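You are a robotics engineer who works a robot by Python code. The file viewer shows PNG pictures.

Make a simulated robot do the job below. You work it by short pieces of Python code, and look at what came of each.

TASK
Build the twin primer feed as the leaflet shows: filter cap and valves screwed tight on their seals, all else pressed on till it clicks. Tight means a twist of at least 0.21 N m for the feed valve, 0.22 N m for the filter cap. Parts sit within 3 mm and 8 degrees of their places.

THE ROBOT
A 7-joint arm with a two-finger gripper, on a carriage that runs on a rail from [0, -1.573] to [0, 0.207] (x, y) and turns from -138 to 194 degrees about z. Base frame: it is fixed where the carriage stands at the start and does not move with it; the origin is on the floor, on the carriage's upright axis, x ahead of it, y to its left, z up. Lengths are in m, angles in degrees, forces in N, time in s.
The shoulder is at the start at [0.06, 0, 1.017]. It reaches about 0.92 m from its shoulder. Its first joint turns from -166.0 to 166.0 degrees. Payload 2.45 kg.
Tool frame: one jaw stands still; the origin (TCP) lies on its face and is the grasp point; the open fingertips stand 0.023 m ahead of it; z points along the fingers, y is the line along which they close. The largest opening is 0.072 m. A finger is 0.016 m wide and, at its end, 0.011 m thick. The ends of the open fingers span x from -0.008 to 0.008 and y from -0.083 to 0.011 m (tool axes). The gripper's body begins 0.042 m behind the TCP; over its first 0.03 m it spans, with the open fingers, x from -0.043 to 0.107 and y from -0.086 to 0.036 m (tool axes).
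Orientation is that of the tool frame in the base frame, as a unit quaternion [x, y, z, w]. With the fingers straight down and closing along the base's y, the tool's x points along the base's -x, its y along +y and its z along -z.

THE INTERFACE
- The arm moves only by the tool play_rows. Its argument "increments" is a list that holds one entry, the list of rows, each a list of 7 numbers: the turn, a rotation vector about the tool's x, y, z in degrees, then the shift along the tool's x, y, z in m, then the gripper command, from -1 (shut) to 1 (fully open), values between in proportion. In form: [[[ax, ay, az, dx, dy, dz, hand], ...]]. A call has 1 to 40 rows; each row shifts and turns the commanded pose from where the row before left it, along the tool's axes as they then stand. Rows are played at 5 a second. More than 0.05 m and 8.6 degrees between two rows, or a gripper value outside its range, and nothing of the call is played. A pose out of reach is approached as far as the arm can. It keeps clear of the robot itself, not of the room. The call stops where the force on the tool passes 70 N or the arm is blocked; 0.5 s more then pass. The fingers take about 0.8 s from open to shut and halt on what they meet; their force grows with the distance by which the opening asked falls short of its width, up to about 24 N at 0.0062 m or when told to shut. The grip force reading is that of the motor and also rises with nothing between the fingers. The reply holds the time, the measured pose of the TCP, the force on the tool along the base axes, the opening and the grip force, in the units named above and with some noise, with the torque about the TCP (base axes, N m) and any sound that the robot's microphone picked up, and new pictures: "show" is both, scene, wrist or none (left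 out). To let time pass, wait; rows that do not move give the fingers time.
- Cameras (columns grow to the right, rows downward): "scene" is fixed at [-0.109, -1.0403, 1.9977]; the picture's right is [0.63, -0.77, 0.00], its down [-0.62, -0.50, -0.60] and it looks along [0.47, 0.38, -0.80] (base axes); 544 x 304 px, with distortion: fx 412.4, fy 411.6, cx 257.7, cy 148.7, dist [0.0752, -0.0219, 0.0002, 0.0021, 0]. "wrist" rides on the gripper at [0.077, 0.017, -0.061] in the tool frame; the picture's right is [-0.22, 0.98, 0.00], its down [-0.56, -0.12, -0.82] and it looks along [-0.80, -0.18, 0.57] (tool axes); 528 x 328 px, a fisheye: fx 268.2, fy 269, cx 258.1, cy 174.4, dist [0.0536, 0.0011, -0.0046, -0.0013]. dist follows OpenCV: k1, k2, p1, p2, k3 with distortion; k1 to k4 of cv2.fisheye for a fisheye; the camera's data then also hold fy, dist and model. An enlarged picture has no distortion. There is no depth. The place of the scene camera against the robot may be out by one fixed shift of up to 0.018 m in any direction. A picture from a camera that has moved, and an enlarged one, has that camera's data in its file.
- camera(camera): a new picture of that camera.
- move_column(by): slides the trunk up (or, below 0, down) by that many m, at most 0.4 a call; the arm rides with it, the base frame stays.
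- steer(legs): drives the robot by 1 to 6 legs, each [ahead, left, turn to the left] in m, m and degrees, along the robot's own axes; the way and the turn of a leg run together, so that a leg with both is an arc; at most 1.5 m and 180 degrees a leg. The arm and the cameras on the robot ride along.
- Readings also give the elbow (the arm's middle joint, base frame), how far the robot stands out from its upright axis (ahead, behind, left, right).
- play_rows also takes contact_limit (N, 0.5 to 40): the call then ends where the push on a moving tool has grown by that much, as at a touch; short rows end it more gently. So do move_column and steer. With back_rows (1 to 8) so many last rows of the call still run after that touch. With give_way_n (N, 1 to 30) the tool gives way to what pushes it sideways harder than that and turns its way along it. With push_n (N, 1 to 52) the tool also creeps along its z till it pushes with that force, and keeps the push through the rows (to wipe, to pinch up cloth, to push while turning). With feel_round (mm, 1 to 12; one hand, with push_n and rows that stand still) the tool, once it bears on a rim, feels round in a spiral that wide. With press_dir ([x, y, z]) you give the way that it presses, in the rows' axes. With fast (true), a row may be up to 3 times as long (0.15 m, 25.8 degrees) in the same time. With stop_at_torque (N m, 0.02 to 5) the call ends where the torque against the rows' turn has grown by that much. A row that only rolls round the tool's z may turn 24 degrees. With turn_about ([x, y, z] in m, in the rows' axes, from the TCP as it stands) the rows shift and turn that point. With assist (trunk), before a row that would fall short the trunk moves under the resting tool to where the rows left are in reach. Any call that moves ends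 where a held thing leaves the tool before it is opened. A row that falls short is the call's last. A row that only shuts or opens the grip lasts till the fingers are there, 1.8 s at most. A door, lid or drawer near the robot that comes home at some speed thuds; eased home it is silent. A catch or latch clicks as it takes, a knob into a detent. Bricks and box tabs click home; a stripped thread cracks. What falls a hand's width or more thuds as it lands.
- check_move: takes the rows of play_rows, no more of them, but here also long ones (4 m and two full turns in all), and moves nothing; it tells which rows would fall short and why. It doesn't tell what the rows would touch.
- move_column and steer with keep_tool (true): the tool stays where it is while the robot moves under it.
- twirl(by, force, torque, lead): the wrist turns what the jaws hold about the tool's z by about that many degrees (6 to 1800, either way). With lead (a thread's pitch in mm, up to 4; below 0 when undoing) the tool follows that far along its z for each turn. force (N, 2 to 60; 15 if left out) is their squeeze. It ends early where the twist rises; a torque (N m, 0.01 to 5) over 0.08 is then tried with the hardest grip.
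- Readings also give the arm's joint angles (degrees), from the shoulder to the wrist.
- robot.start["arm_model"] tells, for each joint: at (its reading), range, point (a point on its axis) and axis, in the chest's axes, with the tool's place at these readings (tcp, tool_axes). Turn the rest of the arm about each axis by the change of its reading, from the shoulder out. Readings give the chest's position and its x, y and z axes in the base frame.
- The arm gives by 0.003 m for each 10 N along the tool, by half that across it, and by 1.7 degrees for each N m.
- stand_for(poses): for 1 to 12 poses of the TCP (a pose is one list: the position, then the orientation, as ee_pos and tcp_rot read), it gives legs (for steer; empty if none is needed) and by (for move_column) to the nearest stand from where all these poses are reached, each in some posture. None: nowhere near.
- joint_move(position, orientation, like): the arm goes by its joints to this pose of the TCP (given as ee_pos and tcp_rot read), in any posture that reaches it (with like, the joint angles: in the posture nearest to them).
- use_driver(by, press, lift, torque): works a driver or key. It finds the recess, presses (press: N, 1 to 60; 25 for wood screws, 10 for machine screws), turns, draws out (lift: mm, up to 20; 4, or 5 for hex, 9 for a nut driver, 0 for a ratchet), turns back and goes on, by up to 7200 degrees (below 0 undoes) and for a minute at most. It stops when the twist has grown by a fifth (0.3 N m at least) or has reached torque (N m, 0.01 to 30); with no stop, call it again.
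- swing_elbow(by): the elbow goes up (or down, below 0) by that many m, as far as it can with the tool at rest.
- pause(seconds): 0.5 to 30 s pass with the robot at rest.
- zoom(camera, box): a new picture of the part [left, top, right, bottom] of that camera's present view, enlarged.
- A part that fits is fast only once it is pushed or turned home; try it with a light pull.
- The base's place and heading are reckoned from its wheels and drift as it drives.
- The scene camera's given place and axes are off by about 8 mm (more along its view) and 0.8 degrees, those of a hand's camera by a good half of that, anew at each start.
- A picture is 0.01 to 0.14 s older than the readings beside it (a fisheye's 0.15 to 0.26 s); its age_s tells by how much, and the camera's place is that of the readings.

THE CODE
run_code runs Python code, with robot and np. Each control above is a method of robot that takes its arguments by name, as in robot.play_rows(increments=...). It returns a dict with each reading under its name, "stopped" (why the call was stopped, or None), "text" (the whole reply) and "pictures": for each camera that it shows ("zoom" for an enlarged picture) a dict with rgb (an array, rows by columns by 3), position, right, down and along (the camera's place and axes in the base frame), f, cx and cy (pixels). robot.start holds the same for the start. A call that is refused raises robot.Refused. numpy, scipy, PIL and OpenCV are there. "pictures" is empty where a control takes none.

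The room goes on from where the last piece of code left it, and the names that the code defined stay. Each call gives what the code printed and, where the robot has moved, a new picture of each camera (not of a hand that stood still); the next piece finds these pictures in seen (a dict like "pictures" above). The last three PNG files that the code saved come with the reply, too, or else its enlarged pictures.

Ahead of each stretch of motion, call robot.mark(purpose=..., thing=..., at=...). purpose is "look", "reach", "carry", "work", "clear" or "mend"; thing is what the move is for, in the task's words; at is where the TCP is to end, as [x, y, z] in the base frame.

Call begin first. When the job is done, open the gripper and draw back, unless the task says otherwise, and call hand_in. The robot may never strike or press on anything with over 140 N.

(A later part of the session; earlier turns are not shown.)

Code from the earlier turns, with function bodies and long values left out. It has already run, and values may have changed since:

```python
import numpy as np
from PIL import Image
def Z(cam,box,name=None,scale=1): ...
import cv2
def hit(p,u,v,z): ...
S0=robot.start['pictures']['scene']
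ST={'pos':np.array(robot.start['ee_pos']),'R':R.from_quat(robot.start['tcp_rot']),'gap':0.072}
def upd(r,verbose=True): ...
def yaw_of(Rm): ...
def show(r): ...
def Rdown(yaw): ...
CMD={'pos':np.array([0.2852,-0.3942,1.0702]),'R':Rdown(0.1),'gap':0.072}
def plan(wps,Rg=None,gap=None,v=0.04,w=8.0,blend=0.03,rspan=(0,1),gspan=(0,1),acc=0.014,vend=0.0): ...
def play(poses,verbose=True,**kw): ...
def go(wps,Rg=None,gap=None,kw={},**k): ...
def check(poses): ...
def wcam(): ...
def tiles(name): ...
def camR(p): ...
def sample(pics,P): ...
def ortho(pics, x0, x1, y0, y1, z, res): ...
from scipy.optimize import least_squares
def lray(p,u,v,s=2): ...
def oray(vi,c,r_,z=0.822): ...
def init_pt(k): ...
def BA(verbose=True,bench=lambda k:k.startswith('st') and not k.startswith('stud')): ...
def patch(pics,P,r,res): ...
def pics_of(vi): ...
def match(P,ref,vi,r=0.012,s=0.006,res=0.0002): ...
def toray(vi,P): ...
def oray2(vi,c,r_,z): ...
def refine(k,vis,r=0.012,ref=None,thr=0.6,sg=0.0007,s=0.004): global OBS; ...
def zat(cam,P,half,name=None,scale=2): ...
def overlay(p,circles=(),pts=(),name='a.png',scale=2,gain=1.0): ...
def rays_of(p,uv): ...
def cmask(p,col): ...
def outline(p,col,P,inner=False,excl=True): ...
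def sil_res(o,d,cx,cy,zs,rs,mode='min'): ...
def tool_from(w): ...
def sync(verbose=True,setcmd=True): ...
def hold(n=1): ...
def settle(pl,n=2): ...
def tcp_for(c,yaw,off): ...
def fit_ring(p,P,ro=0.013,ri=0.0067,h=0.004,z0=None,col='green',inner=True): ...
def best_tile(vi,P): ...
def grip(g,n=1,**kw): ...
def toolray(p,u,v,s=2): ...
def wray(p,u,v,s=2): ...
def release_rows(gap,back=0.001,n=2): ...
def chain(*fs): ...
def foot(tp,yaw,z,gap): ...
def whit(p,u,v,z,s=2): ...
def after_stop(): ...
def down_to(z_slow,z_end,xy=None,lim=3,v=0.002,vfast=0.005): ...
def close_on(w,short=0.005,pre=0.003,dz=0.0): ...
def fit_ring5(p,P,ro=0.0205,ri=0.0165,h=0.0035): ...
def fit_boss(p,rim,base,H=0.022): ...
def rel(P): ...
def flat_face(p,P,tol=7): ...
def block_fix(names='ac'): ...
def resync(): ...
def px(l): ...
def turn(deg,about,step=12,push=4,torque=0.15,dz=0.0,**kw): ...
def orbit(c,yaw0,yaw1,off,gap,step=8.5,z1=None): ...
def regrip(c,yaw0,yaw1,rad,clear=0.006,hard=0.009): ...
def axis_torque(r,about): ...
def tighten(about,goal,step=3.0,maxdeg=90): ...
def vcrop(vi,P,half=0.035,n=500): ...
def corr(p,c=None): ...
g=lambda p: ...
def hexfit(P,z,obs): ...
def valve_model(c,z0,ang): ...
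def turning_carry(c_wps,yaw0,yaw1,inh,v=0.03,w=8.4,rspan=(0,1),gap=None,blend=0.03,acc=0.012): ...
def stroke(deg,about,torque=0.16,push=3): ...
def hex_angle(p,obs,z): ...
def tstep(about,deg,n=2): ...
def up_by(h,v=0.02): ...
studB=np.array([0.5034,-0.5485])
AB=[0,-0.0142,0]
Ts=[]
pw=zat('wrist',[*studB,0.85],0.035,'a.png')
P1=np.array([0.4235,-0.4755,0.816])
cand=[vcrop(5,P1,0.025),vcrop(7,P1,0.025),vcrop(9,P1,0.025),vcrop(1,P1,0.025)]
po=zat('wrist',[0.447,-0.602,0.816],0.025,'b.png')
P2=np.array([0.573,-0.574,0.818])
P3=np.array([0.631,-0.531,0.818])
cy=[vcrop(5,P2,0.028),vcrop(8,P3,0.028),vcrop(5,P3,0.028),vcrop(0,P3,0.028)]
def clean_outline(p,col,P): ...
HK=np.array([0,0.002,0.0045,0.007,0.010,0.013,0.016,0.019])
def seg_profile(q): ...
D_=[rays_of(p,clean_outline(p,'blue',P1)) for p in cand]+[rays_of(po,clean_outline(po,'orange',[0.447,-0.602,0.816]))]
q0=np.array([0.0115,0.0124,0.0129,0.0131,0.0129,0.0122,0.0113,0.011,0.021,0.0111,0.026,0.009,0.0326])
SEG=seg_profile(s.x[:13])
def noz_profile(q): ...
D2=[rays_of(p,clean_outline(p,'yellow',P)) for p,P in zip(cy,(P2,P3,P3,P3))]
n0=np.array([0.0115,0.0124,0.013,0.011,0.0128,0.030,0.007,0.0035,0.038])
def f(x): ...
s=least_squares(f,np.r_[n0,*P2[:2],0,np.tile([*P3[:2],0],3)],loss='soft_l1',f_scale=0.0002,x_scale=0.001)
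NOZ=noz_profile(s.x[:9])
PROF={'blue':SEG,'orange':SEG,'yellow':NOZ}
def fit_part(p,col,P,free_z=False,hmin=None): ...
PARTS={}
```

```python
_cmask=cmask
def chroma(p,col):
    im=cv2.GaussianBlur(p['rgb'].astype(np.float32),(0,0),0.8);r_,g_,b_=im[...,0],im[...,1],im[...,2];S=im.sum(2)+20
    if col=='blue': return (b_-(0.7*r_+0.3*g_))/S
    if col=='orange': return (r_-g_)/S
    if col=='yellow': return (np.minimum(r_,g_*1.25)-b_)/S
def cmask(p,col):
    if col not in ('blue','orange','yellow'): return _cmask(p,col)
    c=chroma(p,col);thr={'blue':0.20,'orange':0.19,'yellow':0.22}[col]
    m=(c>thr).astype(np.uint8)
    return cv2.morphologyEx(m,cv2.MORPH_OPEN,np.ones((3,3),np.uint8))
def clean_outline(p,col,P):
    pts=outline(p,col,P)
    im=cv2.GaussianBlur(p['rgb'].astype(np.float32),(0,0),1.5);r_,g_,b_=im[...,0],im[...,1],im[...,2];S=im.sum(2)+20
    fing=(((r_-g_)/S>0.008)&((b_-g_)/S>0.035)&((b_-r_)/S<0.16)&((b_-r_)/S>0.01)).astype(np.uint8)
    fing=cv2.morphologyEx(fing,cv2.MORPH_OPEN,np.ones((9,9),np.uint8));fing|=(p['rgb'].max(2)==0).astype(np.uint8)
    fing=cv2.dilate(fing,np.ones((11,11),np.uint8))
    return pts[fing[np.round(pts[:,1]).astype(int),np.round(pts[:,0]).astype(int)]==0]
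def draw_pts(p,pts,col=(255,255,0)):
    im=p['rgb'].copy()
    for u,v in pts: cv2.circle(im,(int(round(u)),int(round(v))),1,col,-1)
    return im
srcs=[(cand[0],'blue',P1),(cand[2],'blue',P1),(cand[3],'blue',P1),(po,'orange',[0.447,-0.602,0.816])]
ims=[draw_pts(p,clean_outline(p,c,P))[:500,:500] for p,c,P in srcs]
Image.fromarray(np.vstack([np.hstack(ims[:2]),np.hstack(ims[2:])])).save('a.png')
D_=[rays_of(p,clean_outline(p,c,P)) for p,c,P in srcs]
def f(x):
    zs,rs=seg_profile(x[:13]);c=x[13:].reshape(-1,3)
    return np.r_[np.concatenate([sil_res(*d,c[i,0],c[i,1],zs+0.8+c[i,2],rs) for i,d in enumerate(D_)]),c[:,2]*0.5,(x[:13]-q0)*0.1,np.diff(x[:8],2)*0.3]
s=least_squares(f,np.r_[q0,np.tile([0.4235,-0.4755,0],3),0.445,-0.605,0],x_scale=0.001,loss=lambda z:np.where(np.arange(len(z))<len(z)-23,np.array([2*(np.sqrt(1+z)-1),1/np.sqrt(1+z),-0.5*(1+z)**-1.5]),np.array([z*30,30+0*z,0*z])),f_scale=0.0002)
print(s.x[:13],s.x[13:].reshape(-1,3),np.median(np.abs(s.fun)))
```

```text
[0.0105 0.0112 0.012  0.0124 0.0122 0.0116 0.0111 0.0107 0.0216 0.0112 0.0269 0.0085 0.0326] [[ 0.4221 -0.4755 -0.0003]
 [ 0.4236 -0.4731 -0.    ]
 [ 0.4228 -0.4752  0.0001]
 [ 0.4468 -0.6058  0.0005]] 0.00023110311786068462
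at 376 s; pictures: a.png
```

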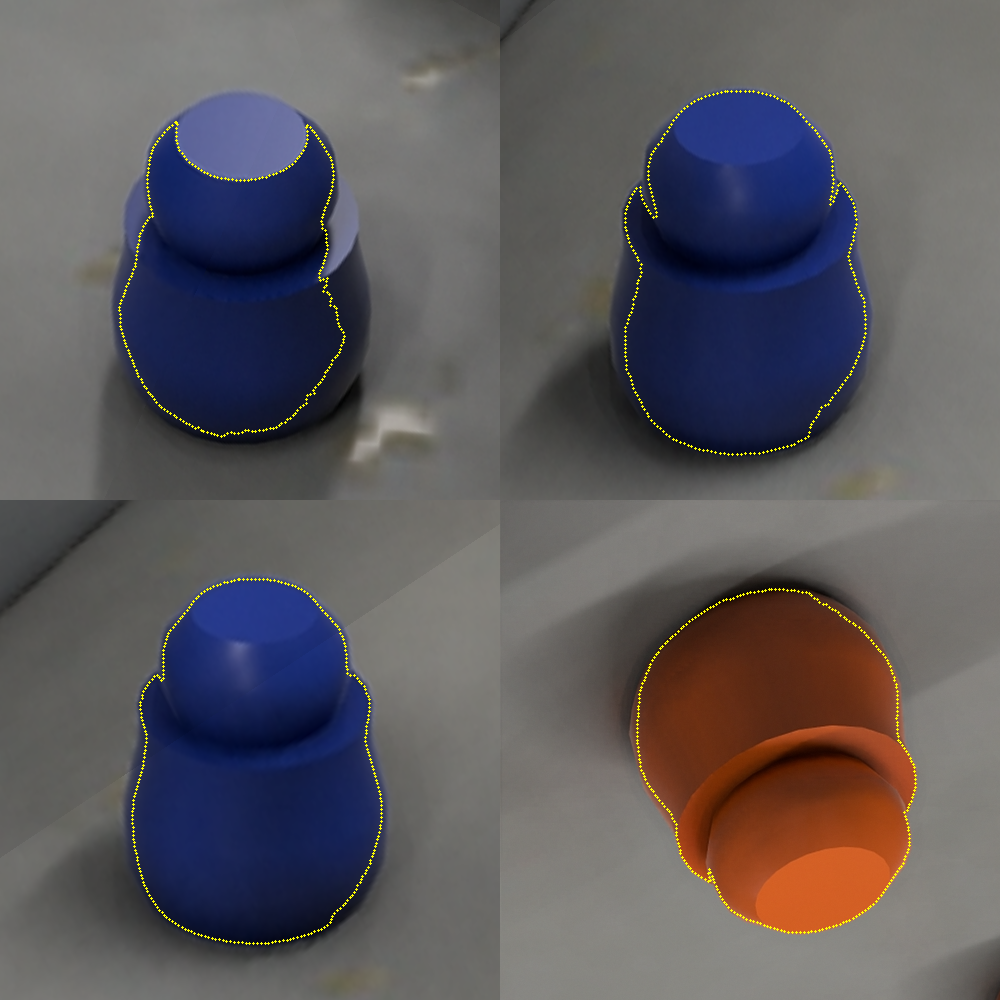

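```python
THR={'blue':0.05,'orange':0.05,'yellow':0.10}
def cmask(p,col,thr=None):
    if col not in ('blue','orange','yellow'): return _cmask(p,col)
    m=(chroma(p,col)>p.get('thr',THR[col])).astype(np.uint8)
    return cv2.morphologyEx(m,cv2.MORPH_OPEN,np.ones((3,3),np.uint8))
def clean_outline(p,col,P): return outline(p,col,P)
ims=[draw_pts(p,clean_outline(p,c,P))[:500,:500] for p,c,P in srcs]
Image.fromarray(np.vstack([np.hstack(ims[:2]),np.hstack(ims[2:])])).save('a.png')
D_=[rays_of(p,clean_outline(p,c,P)) for p,c,P in srcs]
def f(x):
    zs,rs=seg_profile(x[:13]);c=x[13:].reshape(-1,3)
    return np.r_[np.concatenate([sil_res(*d,c[i,0],c[i,1],zs+0.8+c[i,2],rs) for i,d in enumerate(D_)]),c[:,2]*2,(x[:13]-q0)*0.3,np.diff(x[:8],2)*1]
s=least_squares(f,np.r_[q0,np.tile([0.4235,-0.4755,0],3),0.445,-0.605,0],x_scale=0.001,loss='soft_l1',f_scale=0.0005)
print(s.x[:13],s.x[13:].reshape(-1,3),np.median(np.abs(s.fun)));SEGQ=s.x[:13];SEG=seg_profile(SEGQ)
D2=[rays_of(p,clean_outline(p,'yellow',P)) for p,P in zip(cy,(P2,P3,P3,P3))]
def f(x):
    zs,rs=noz_profile(x[:9]);c=x[9:].reshape(-1,3)
    return np.r_[np.concatenate([sil_res(*d,c[i,0],c[i,1],zs+0.8+c[i,2],rs) for i,d in enumerate(D2)]),c[:,2]*2,(x[:9]-n0)*0.1]
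s=least_squares(f,np.r_[n0,*P2[:2],0,np.tile([*P3[:2],0],3)],loss='soft_l1',f_scale=0.0005,x_scale=0.001)
print(s.x[:9],s.x[9:].reshape(-1,3),np.median(np.abs(s.fun)));NOZ=noz_profile(s.x[:9])
PROF={'blue':SEG,'orange':SEG,'yellow':NOZ}
for k,(col,P) in list(PARTS.items()):
    if k=='yel1': PARTS[k]=(col,np.array([0.6315,-0.5325,0.8]));continue
    p=zat('scene',P+[0,0,0.016],0.03);p['thr']=0.12 if col=='blue' else THR[col]*1.6
    x,e,n=fit_part(p,col,P);PARTS[k]=(col,x);print(k,x,round(e,5),n)
Z('scene',[290,215,345,275],'b.png',2)
```

```text
[0.0115 0.0125 0.0132 0.0133 0.0132 0.0125 0.0119 0.0115 0.0217 0.0116 0.0253 0.0096 0.033 ] [[ 0.4224 -0.4748 -0.0017]
 [ 0.4239 -0.4737 -0.0002]
 [ 0.4227 -0.4749  0.0005]
 [ 0.4464 -0.6058  0.0005]] 9.731293027605238e-05
[0.0121 0.013  0.0135 0.0094 0.0135 0.0306 0.0067 0.0038 0.0388] [[ 0.572  -0.5747 -0.0003]
 [ 0.6313 -0.5305 -0.0001]
 [ 0.6297 -0.5317 -0.0005]
 [ 0.6265 -0.5301  0.0038]] 0.00010844704021207782
blue1 [ 0.4228 -0.4756  0.8   ] 0.00026 306
blue2 [ 0.6309 -0.6251  0.8   ] 0.00022 300
blue3 [ 0.3793 -0.7575  0.8   ] 0.00024 325
blue4 [ 0.4175 -0.8466  0.806 ] 0.00057 254
blue5 [ 0.3831 -0.9228  0.8   ] 0.00024 257
blue6 [ 0.6103 -0.7429  0.8   ] 0.00025 310
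or1 [ 0.4442 -0.6055  0.8   ] 7e-05 314
or2 [ 0.3622 -0.6295  0.8   ] 6e-05 322
or3 [ 0.6481 -0.8218  0.8   ] 8e-05 319
or4 [ 0.6168 -0.8899  0.8   ] 6e-05 327
yel2 [ 0.5724 -0.5751  0.8   ] 0.00031 299
at 376 s; pictures: a.png, b.png
```

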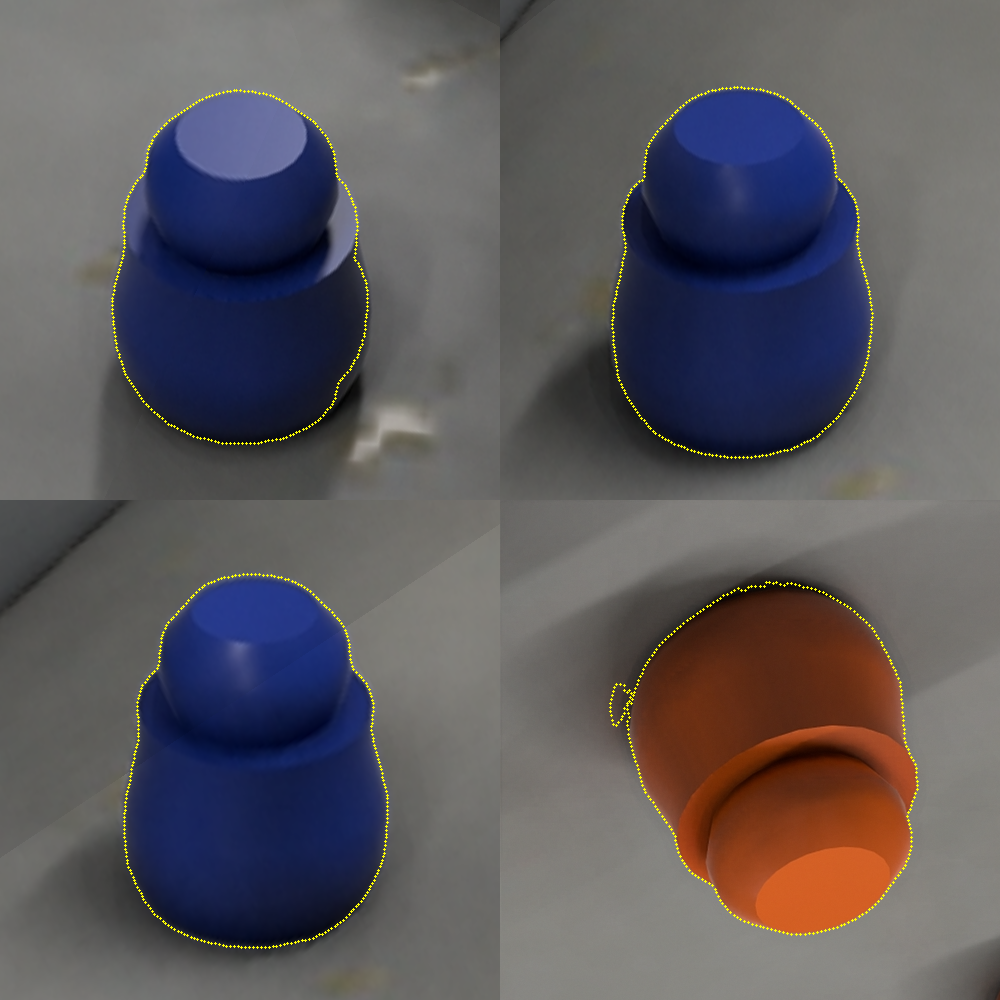

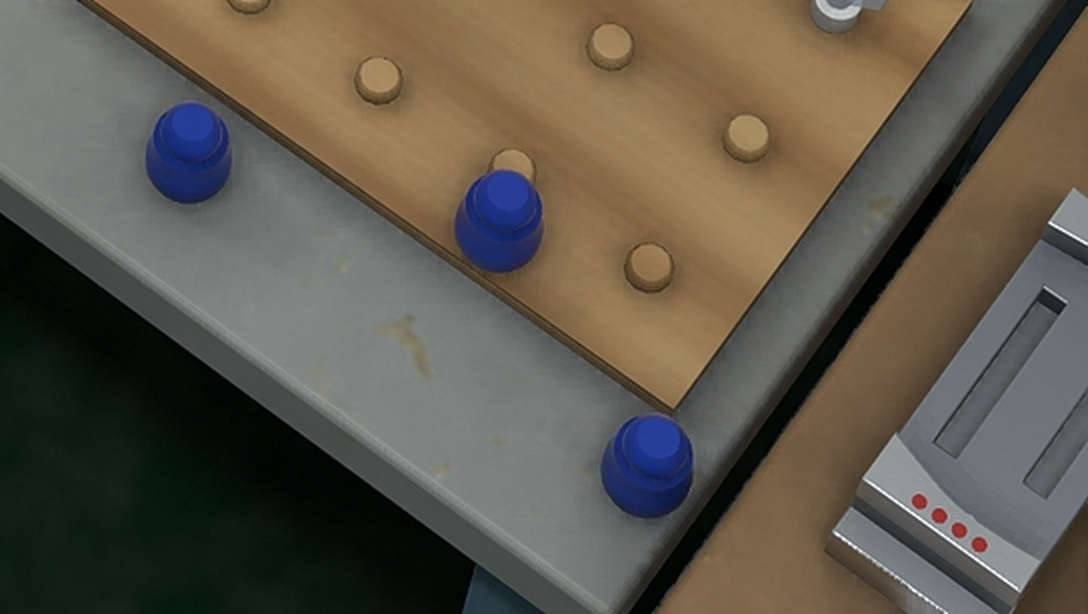

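```python
resync();CMD['gap']=0.0287
robot.mark(purpose='clear',thing='second feed valve',at=[*CMD['pos'][:2],0.92])
r=play(release_rows(0.038,back=0.003),verbose=False)
P=PARTS['blue1'][1];off=np.array([0,-0.0155,0]);YW=0
robot.mark(purpose='reach',thing='blue segment',at=tcp_for([*P[:2],0.828],YW,0.015).tolist())
y0=yaw_of(CMD['R'])-360
pl=chain(lambda:up_by(0.05),lambda:settle(turning_carry([[*studB,0.93],[*P[:2],0.93],[*P[:2],0.875]],y0,YW,off,rspan=(0,0.80)),3))
print(len(pl),check(pl[:40]))
r=play(pl);sync(setcmd=False)
def seg_circles(c): return [(c[0],c[1],c[2]+0.033,0.006),(c[0],c[1],c[2]+0.0217,0.0114),(c[0],c[1],c[2]+0.004,0.013)]
pw=zat('wrist',P+[0,0,0.016],0.028)
b=rel(P);x,e,n=fit_part(pw,'blue',b);print(x,e,n,flat_face(pw,x+[0,0,0.033],8),'true',x-(b-P))
overlay(pw,seg_circles(x),name='a.png')
ps_=zat('scene',[*studB,0.86],0.03,'b.png')
```

```text
40 every row is in reach
t385.2 [ 0.4232 -0.459   0.8738] yaw -0.7 tilt(0.23,-0.12) F [-0.6, -0.9, 0.0] T [0.0, 0.01, 0.01] gap 0.0383 gf 0.1 J [-2.0, 29.3, -3.7, 133.8, 1.3, 19.4, -11.2] | stop: None ['mean force: [0.24, -0.31, 0.05]', "joints allow a turn about the tool's z of: [320.0, -220.0]"]
tool [ 0.4246 -0.4576  0.8745] minus cmd mm [ 1.87  2.53 -0.54] rot err [-0.17 -0.23 -0.74] yaw -0.74
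[ 0.4241 -0.4743  0.8003] 8.82066218294824e-05 266 (array([ 0.4235, -0.4741,  0.8333]), np.float64(0.006022075196821091), np.float64(0.0002384925668378517)) true [ 0.4234 -0.475   0.8   ]
at 385 s; pictures: scene, wrist, a.png, b.png
```

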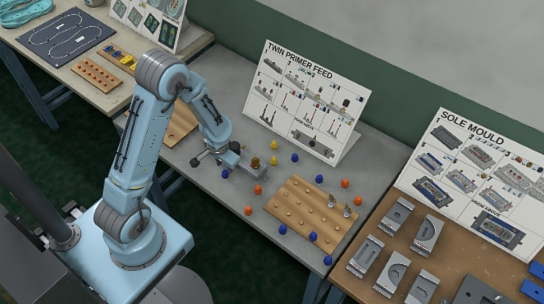

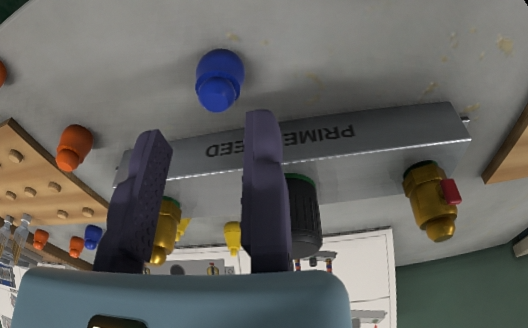

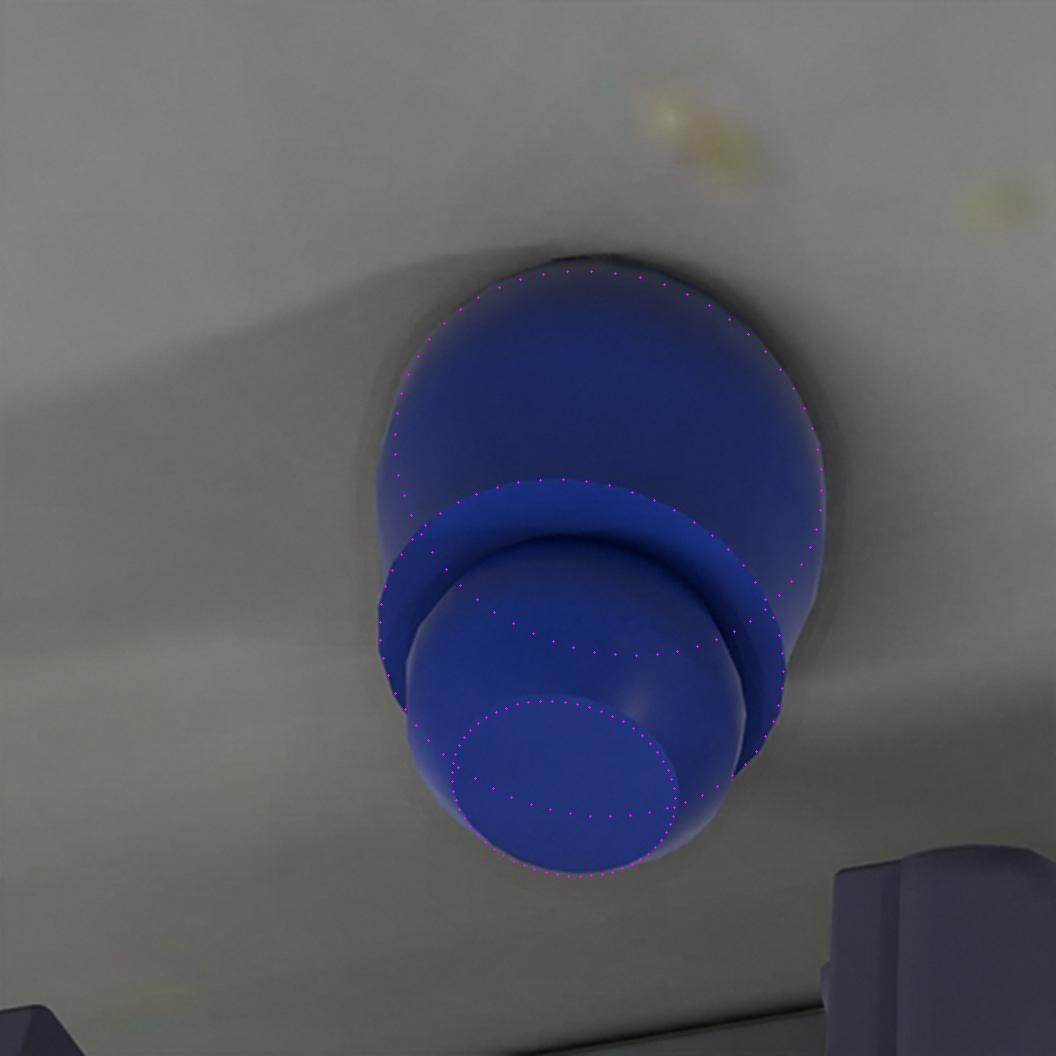

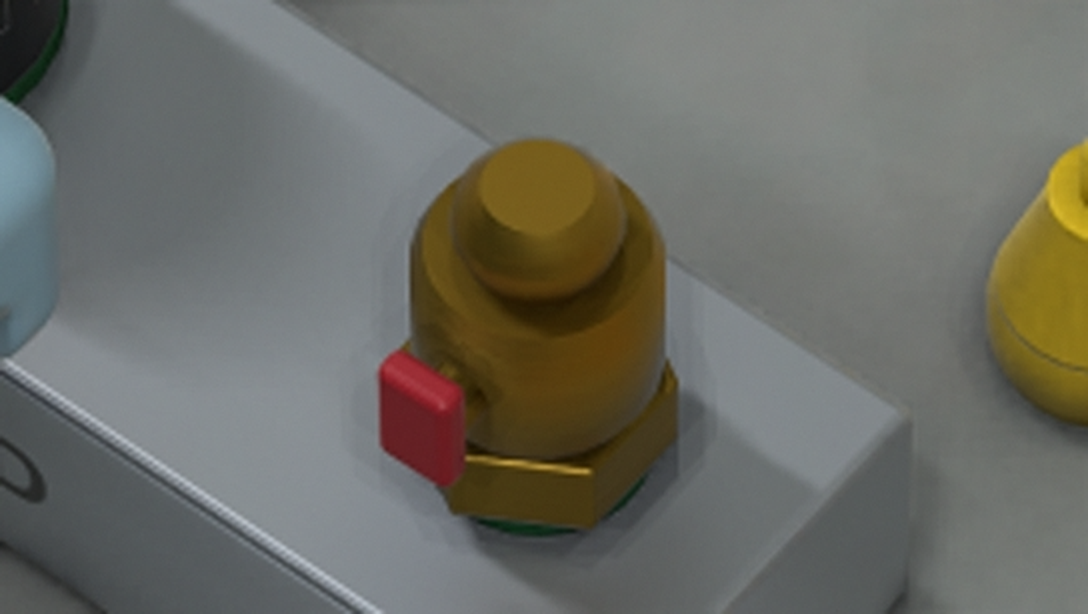

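```python
resync();Pt=x-(b-P)
tg=tcp_for([*Pt[:2],0.828],0,0.0150)
r=go([[*tg[:2],0.864],tg],Rdown(0),v=0.012,acc=0.005,rspan=(0,0.3))
r=close_on(0.026,short=0.012);r=robot.pause(seconds=0.5);upd(r);sync(setcmd=False)
zt=(ST['tp'][2]+ST['pos'][2])/2
inh=np.array([0,-(r['finger_gap']/2+0.0002),zt-0.800]);c=ST['tp']+ST['tR'].apply(inh)
pw=zat('wrist',c+[0,0,0.016],0.028)
Q,rad,e=flat_face(pw,c+[0,0,0.0328],8);print(inh,ST['tR'].inv().apply(Q-[0,0,0.0328]-ST['tp']),rad,e)
overlay(pw,seg_circles(c),name='a.png')
```

```text
t386.9 [ 0.425  -0.4608  0.827 ] yaw -0.1 tilt(0.34,-0.00) F [0.8, 0.6, -1.2] T [0.01, 0.0, -0.01] gap 0.0383 gf 0.0 J [-0.2, 36.5, -1.8, 134.2, 4.0, 10.5, -10.1] | stop: None ["joints allow a turn about the tool's z of: [270.0, -230.0]"]
t388.0 [ 0.4251 -0.4609  0.827 ] yaw -0.1 tilt(0.34,-0.00) F [0.1, 0.1, 0.0] T [-0.02, 0.03, 0.02] gap 0.0247 gf 23.4 J [-0.2, 36.5, -1.8, 134.2, 4.0, 10.5, -10.1] | stop: None ['mean force: [-0.09, 0.16, 0.05]', "joints allow a turn about the tool's z of: [270.0, -230.0]"]
t388.5 [ 0.425  -0.4609  0.827 ] yaw -0.1 tilt(0.34,-0.00) F [0.3, 0.3, 0.5] T [-0.01, 0.0, 0.03] gap 0.0247 gf 24.2 J [-0.1, 36.5, -1.8, 134.2, 4.0, 10.5, -10.1] | stop: None ['mean force: [0.26, -0.28, 0.24]']
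tool [ 0.4239 -0.4608  0.8272] minus cmd mm [ 0.5  -0.79 -0.79] rot err [-0.14 -0.35 -0.19] yaw -0.19
[ 0.     -0.0126  0.0271] [ 0.0008 -0.0114  0.0271] 0.006023248358704147 0.00015810495586394708
at 389 s; pictures: scene, wrist, a.png
```

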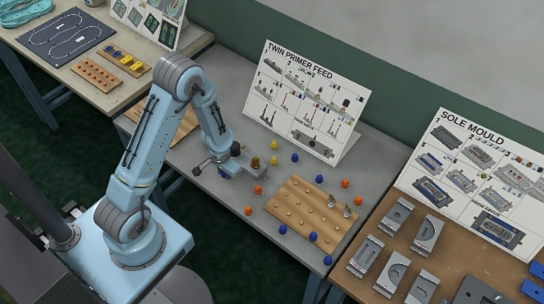

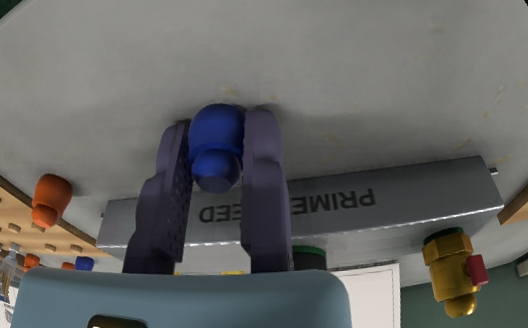

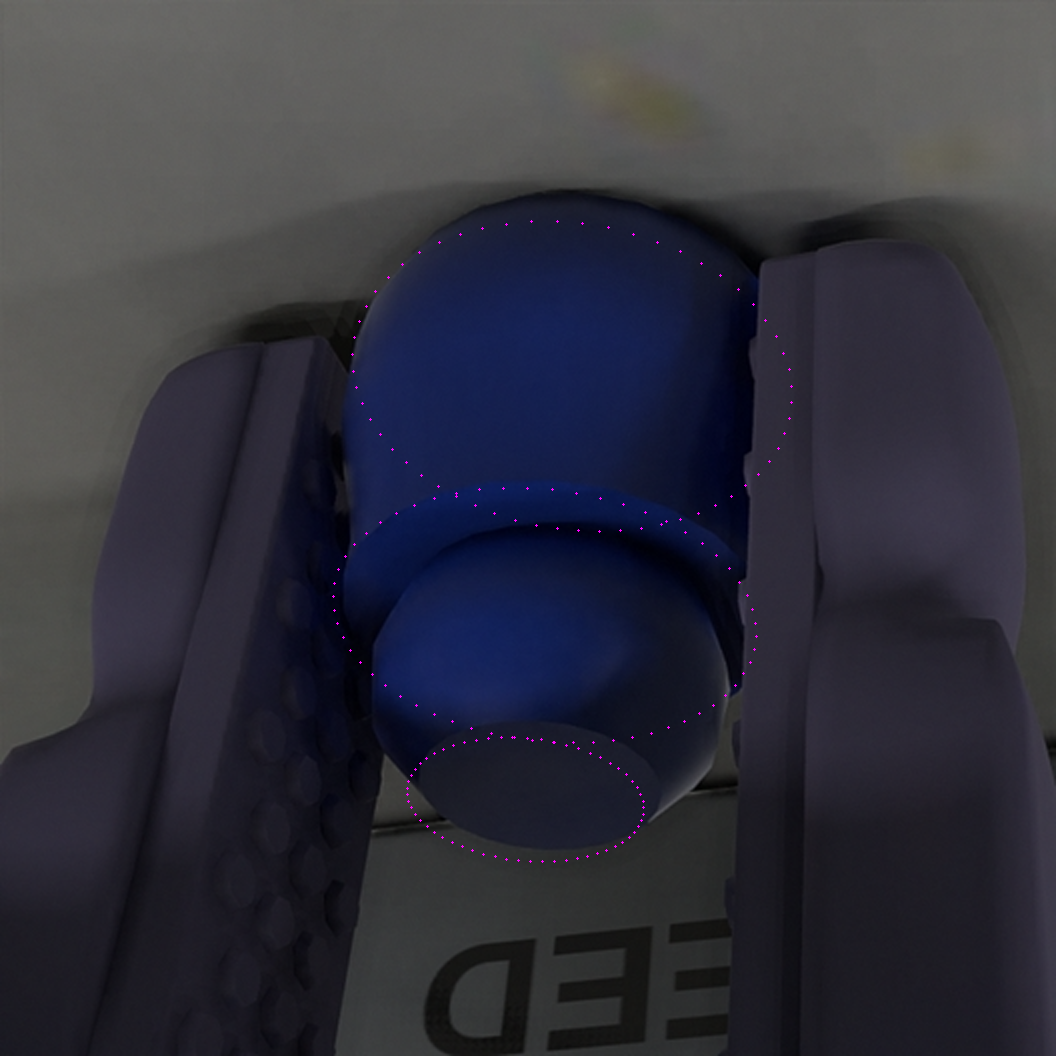

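```python
inh=np.array([0.0007,-0.0119,0.0271]);studA=np.array([0.5035,-0.3586]);top=np.r_[studA,0.8845]
robot.mark(purpose='carry',thing='blue segment',at=tcp_for([*studA,0.90],0,0.012).tolist())
pl=settle(turning_carry([[*Pt[:2],0.912],[*studA,0.918],[*studA,0.905]],0,0,inh,v=0.03),3)
r=play(pl);sync(setcmd=False)
b=rel(top);c=ST['tp']+ST['tR'].apply(inh)
pw=zat('wrist',b+[0,0,0.012],0.032)
Q,rad,e=flat_face(pw,b,8);print('ball',Q,rad,e,'part',c)
overlay(pw,seg_circles(c)+[(*Q,0.006)],name='a.png')
ps_=zat('scene',top+[0,0,0.012],0.03);c2=(ST['tp']+ST['pos'])/2+ST['tR'].apply(inh)
overlay(ps_,seg_circles(c2)+[(*top,0.006)],name='b.png')
```

```text
t391.2 [ 0.5036 -0.3474  0.9316] yaw -0.1 tilt(0.34,0.11) F [-0.1, 0.3, -0.1] T [0.0, -0.03, 0.02] gap 0.0247 gf 23.7 J [-16.9, 29.6, -4.8, 114.5, -6.8, 41.6, -0.9] | stop: None ['mean force: [0.14, 0.18, -0.4]', "joints allow a turn about the tool's z of: [300.0, -210.0]"]
tool [ 0.5043 -0.3468  0.9317] minus cmd mm [ 0.08 -0.11 -0.43] rot err [-0.13 -0.32 -0.2 ] yaw -0.20
ball [ 0.5027 -0.3571  0.8845] 0.00632648694231097 0.0012389815382822106 part [ 0.5037 -0.3588  0.9046]
at 391 s; pictures: scene, wrist, a.png, b.png
```

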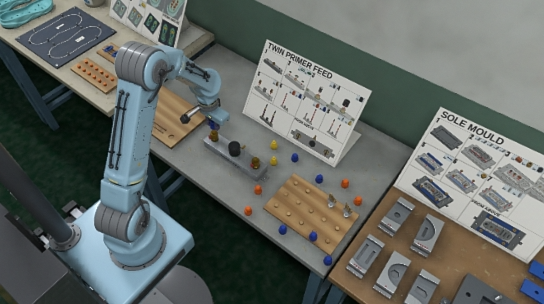

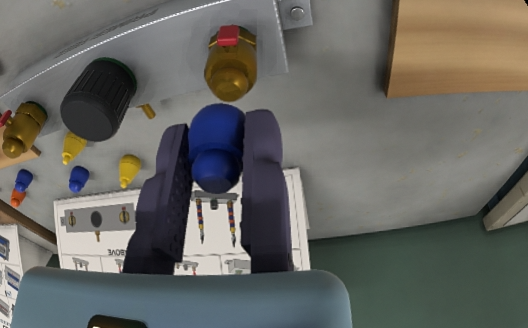

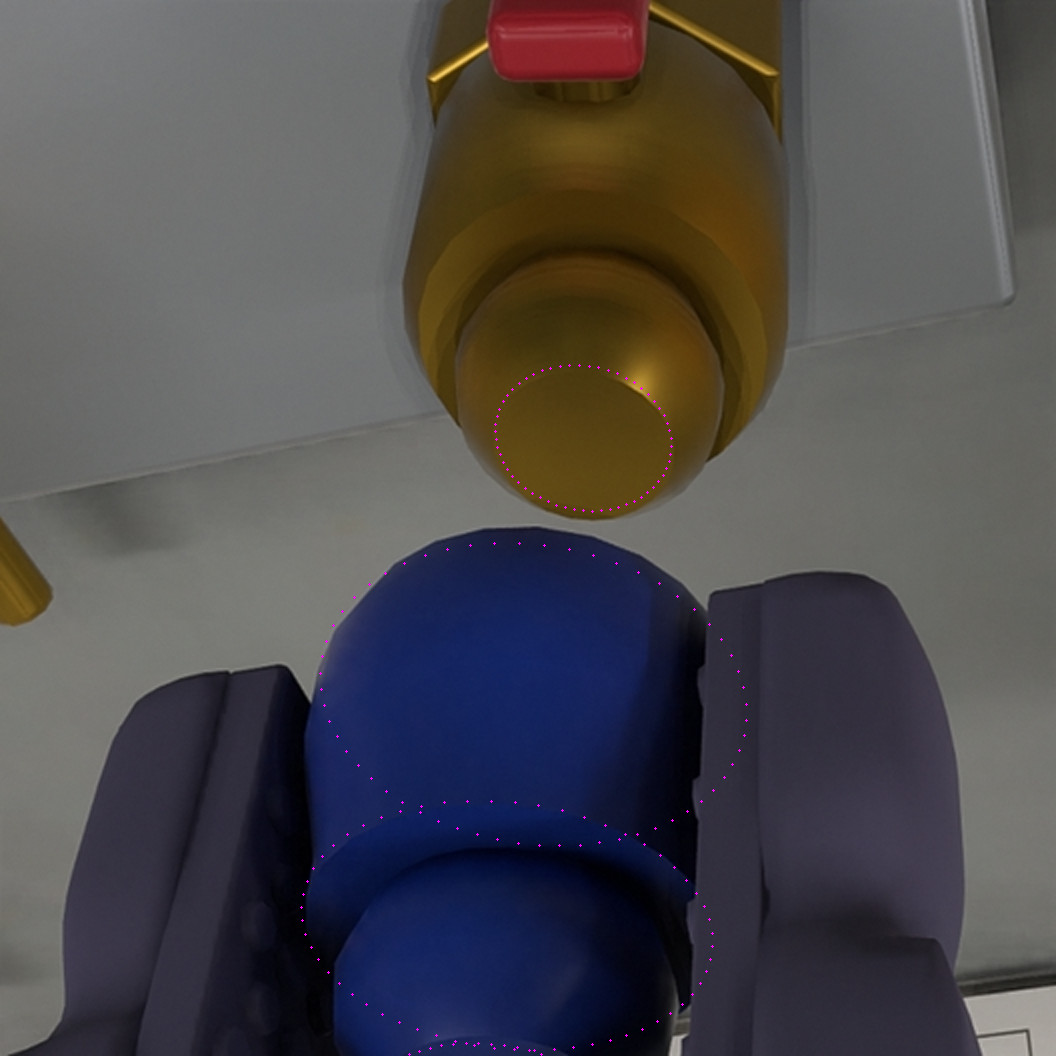

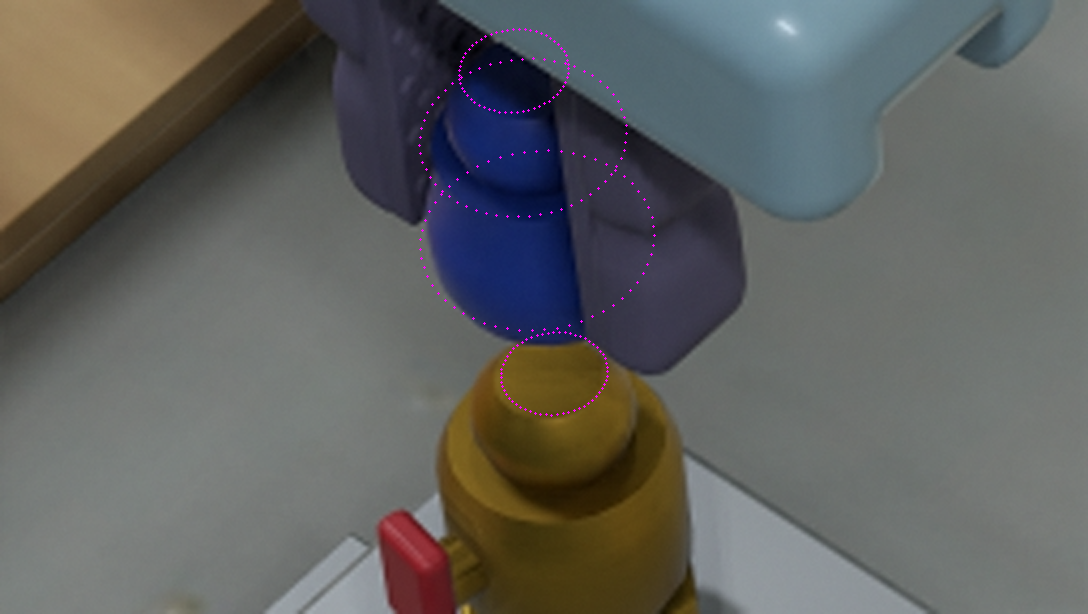

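```python
r=down_to(0.912,0.895,CMD['pos'][:2]+[-0.0003,0.0015],lim=3,v=0.002)
sync(setcmd=False);print('bottom',(ST['tp']+ST['pos'])/2+ST['tR'].apply(inh))
ps_=zat('scene',top,0.03,'a.png')
```

```text
t393.5 [ 0.5024 -0.3453  0.9079] yaw -0.1 tilt(0.23,0.11) F [-0.7, -1.1, -1.7] T [0.01, -0.03, -0.02] gap 0.0247 gf 23.6 J [-16.8, 32.2, -4.4, 115.4, -5.4, 37.5, 0.2] | stop: stopped in row 9: the force on the tool changed by as much as was asked; the commanded pose now lies on the row's line, as far along as the tool got ["joints allow a turn about the tool's z of: [300.0, -220.0]", "stopped in row 9: the force on the tool changed by as much as was asked; the commanded pose now lies on the row's line, as far along as the tool got"]
tool [ 0.5039 -0.3454  0.907 ] minus cmd mm [ 0.   -0.24 -0.46] rot err [-0.12 -0.25 -0.24] yaw -0.24
bottom [ 0.5025 -0.3573  0.8804]
at 394 s; pictures: scene, wrist, a.png
```

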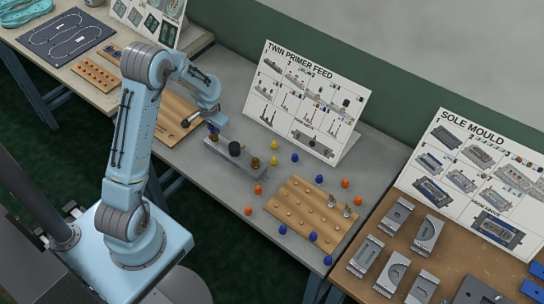

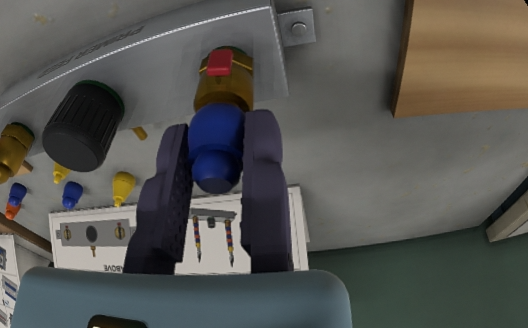

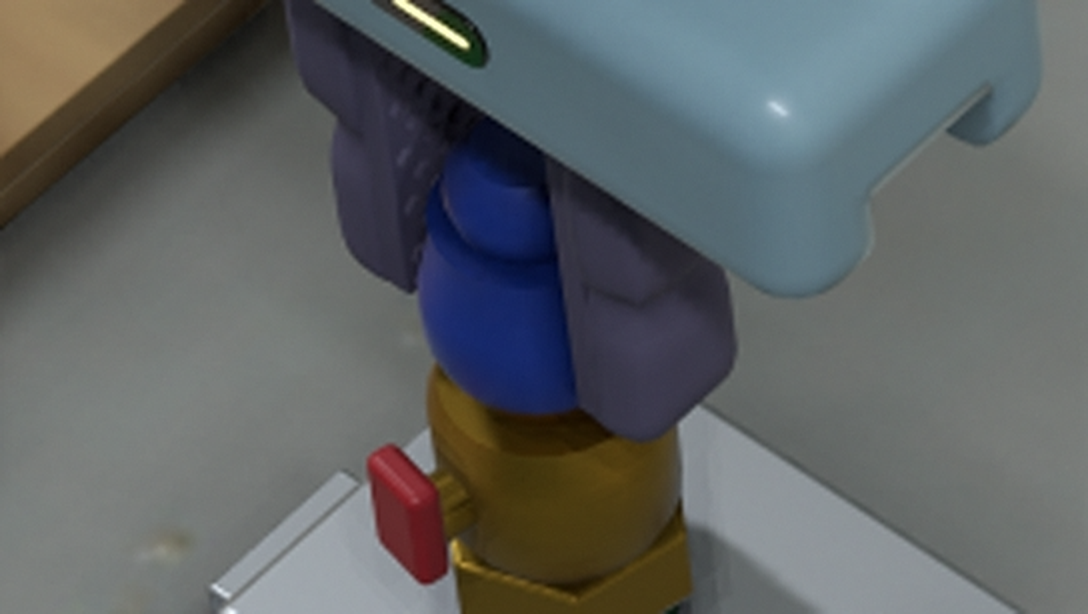

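```python
robot.mark(purpose='work',thing='blue segment',at=[*CMD['pos'][:2],0.90])
r=play(plan([CMD['pos']-[0,0,0.016]],v=0.0015,acc=0.0015,vend=1),contact_limit=18)
if r['stopped']: after_stop()
print(r['text'])
r=robot.pause(seconds=0.5);upd(r);sync(setcmd=False);print('bottom',(ST['tp']+ST['pos'])/2+ST['tR'].apply(inh))
c=ST['tp']+ST['tR'].apply(inh);pw=zat('wrist',c+[0,0,0.012],0.032);overlay(pw,seg_circles(c),name='a.png')
ps_=zat('scene',top,0.03,'b.png')
```

```text
t396.2 [ 0.5031 -0.345   0.9001] yaw -0.2 tilt(0.23,-0.00) F [-2.0, -1.4, -0.4] T [0.01, 0.05, -0.02] gap 0.024 gf 24.1 J [-16.8, 33.1, -4.4, 115.5, -5.1, 36.4, 0.6] | stop: stopped in row 11: the force on the tool changed by as much as was asked; the commanded pose now lies on the row's line, as far along as the tool got ["joints allow a turn about the tool's z of: [300.0, -220.0]", 'heard: snap', "stopped in row 11: the force on the tool changed by as much as was asked; the commanded pose now lies on the row's line, as far along as the tool got"]
time_s: 396.2
ee_pos: [0.5031, -0.345, 0.9001]
tcp_rot: [0.002, 1.0, 0.0, 0.002]
wrist_force: [-2.0, -1.4, -0.4]
torque: [0.01, 0.05, -0.02]
finger_gap: 0.024
grasp_force: 24.1
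joint angles: [-16.8, 33.1, -4.4, 115.5, -5.1, 36.4, 0.6]
elbow: [0.3052, -0.3837, 1.3377]
joints allow a turn about the tool's z of: [300.0, -220.0]
trunk travel left (down, up): [-0.502, 0.088]
robot x, y, heading: [-0.003, -0.4519, 0.0]
stands out: [0.559, 0.228, 0.87, 1.331]
chest position: [-0.0002, -0.4522, 1.0189]
chest axes: [[1.0, 0.0023, 0.0001], [-0.0023, 1.0, 0.0001], [-0.0001, -0.0001, 1.0]]
heard: snap
stopped in row 11: the force on the tool changed by as much as was asked; the commanded pose now lies on the row's line, as far along as the tool got
t396.8 [ 0.5031 -0.345   0.9001] yaw -0.2 tilt(0.23,-0.00) F [-3.1, -1.7, -1.0] T [-0.15, 0.02, 0.0] gap 0.024 gf 23.8 J [-16.8, 33.1, -4.4, 115.5, -5.1, 36.4, 0.5] | stop: None ['mean force: [-2.46, -1.77, -1.12]']
tool [ 0.504  -0.3449  0.9003] minus cmd mm [0.14 0.32 0.09] rot err [-0.23 -0.31 -0.32] yaw -0.32
bottom [ 0.5029 -0.3569  0.8731]
at 397 s; pictures: scene, wrist, a.png, b.png
```

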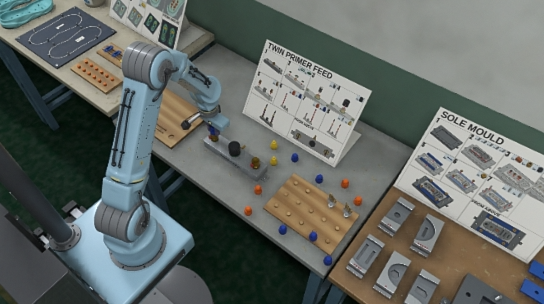

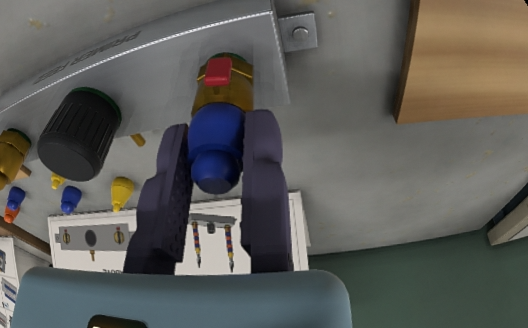

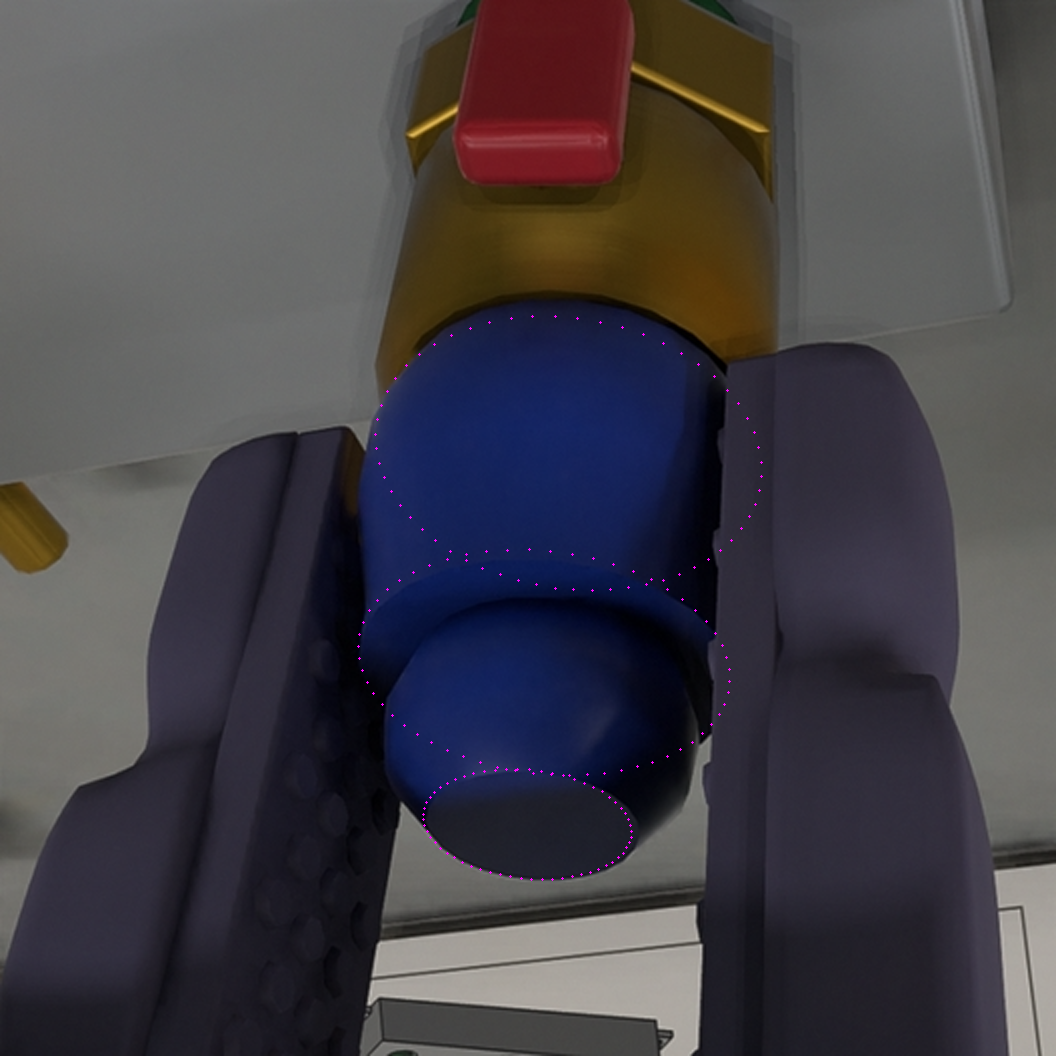

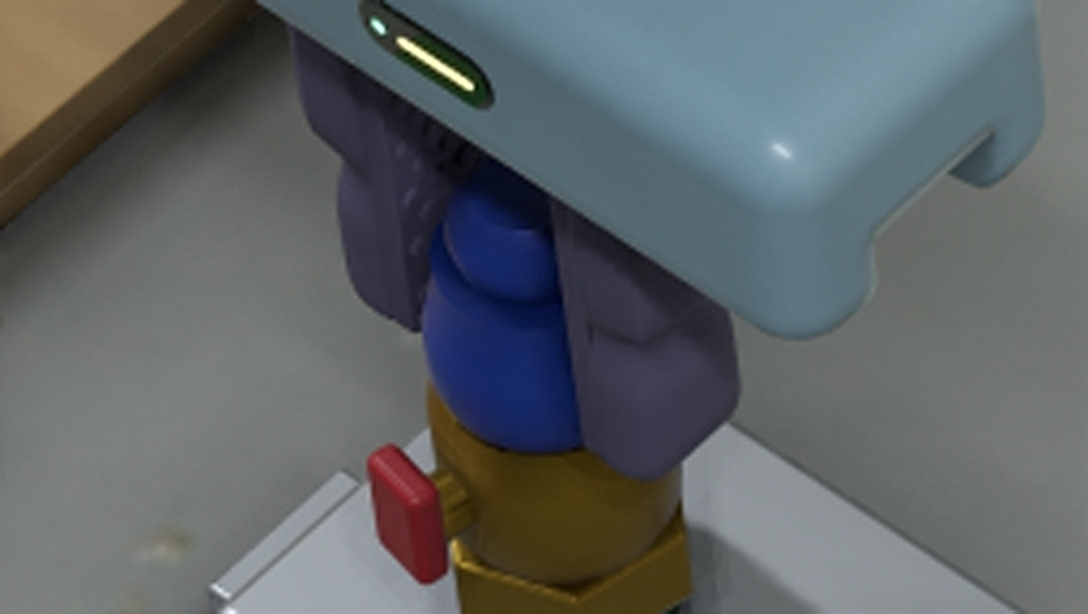

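```python
def light_pull(d=0.0011):
    p=CMD['pos']+[0,0,d];r=play([(p,CMD['R'],CMD['gap'])]*3,verbose=False)
    print('pull',r.get('mean force'),[l for l in r['text'].split('\n') if 'heard' in l],r['stopped']);return r
r=light_pull()
assert r['mean force'][2]<-2
def leave_and_hover(name,thing,yaw=0,clear_z=None,gap=0.038,hover=0.075,via=None):
    col,P=PARTS[name];off=np.array([0,-0.0155,0])
    robot.mark(purpose='clear',thing=ST.get('thing','segment'),at=[*CMD['pos'][:2],CMD['pos'][2]+0.04])
    r=play(release_rows(gap,back=0.002),verbose=False)
    robot.mark(purpose='reach',thing=thing,at=tcp_for([*P[:2],P[2]+0.028],yaw,0.015).tolist())
    c=CMD['pos']+CMD['R'].apply(off);zc=max(c[2]+0.048,clear_z or 0)
    w=[[c[0],c[1],zc]]+(via or [])+[[*P[:2],min(zc,P[2]+0.16)],[*P[:2],P[2]+hover]]
    y0=yaw_of(CMD['R'])
    pl=settle(turning_carry(w,y0,yaw,off,rspan=(0.15,0.85),v=0.04),3)
    r=play(pl,verbose=False);show(r);sync(setcmd=False);return r
def locate(name,img='a.png'):
    col,P=PARTS[name];b=rel(P);pw=zat('wrist',b+[0,0,0.016],0.028)
    if P[2]>0.803 and col!='blue': pw['thr']=0.2
    x,e,n=fit_part(pw,col,b);Pt=x-(b-P);print(name,'at',Pt,'vs scene mm',np.round((Pt-P)[:2]*1000,1),'res %.5f'%e,n)
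    overlay(pw,seg_circles(x) if col!='yellow' else [(x[0],x[1],x[2]+0.0306,0.0067),(x[0],x[1],x[2]+0.0105,0.013)],name=img);return Pt,e
ST['thing']='blue segment'
r=leave_and_hover('or1','orange segment')
Pt,e=locate('or1')
ps_=zat('scene',[*studA,0.88],0.04);overlay(ps_,seg_circles([*studA,0.873]),name='b.png')
```

```text
pull [-2.49, -2.18, -1.44] [] None
Traceback (most recent call last):
  File "code94", line 5, in <module>
    assert r['mean force'][2]<-2
           ^^^^^^^^^^^^^^^^^^^^^
AssertionError
at 397 s; pictures: scene, wrist
```

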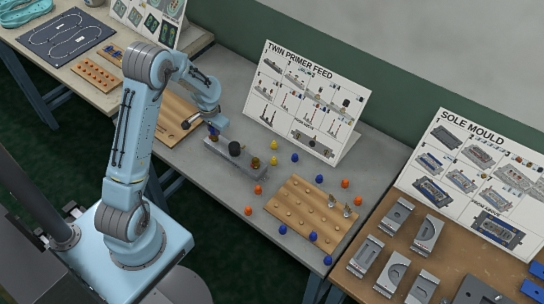

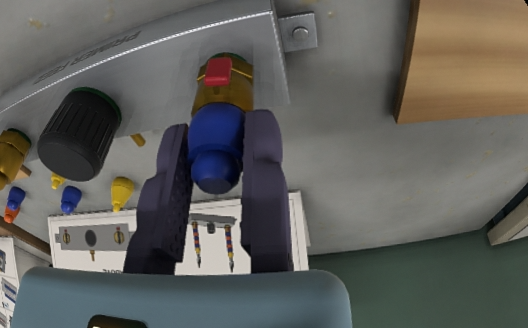

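```python
show(r)
r=light_pull(0.0015);show(r)
```

```text
t397.4 [ 0.5031 -0.345   0.9001] yaw -0.2 tilt(0.23,-0.00) F [-2.2, -1.4, -4.2] T [-0.03, -0.01, -0.02] gap 0.024 gf 23.8 J [-16.8, 33.1, -4.4, 115.5, -5.1, 36.4, 0.5] | stop: None ['mean force: [-2.49, -2.18, -1.44]', "joints allow a turn about the tool's z of: [300.0, -220.0]"]
pull [-2.25, -1.97, -5.49] [] None
t398.1 [ 0.5032 -0.345   0.9001] yaw -0.2 tilt(0.23,-0.12) F [-2.9, -1.6, -4.9] T [-0.02, -0.01, -0.01] gap 0.024 gf 23.8 J [-16.7, 33.1, -4.4, 115.5, -5.0, 36.5, 0.5] | stop: None ['mean force: [-2.25, -1.97, -5.49]', "joints allow a turn about the tool's z of: [300.0, -220.0]"]
at 398 s; pictures: scene, wrist
```

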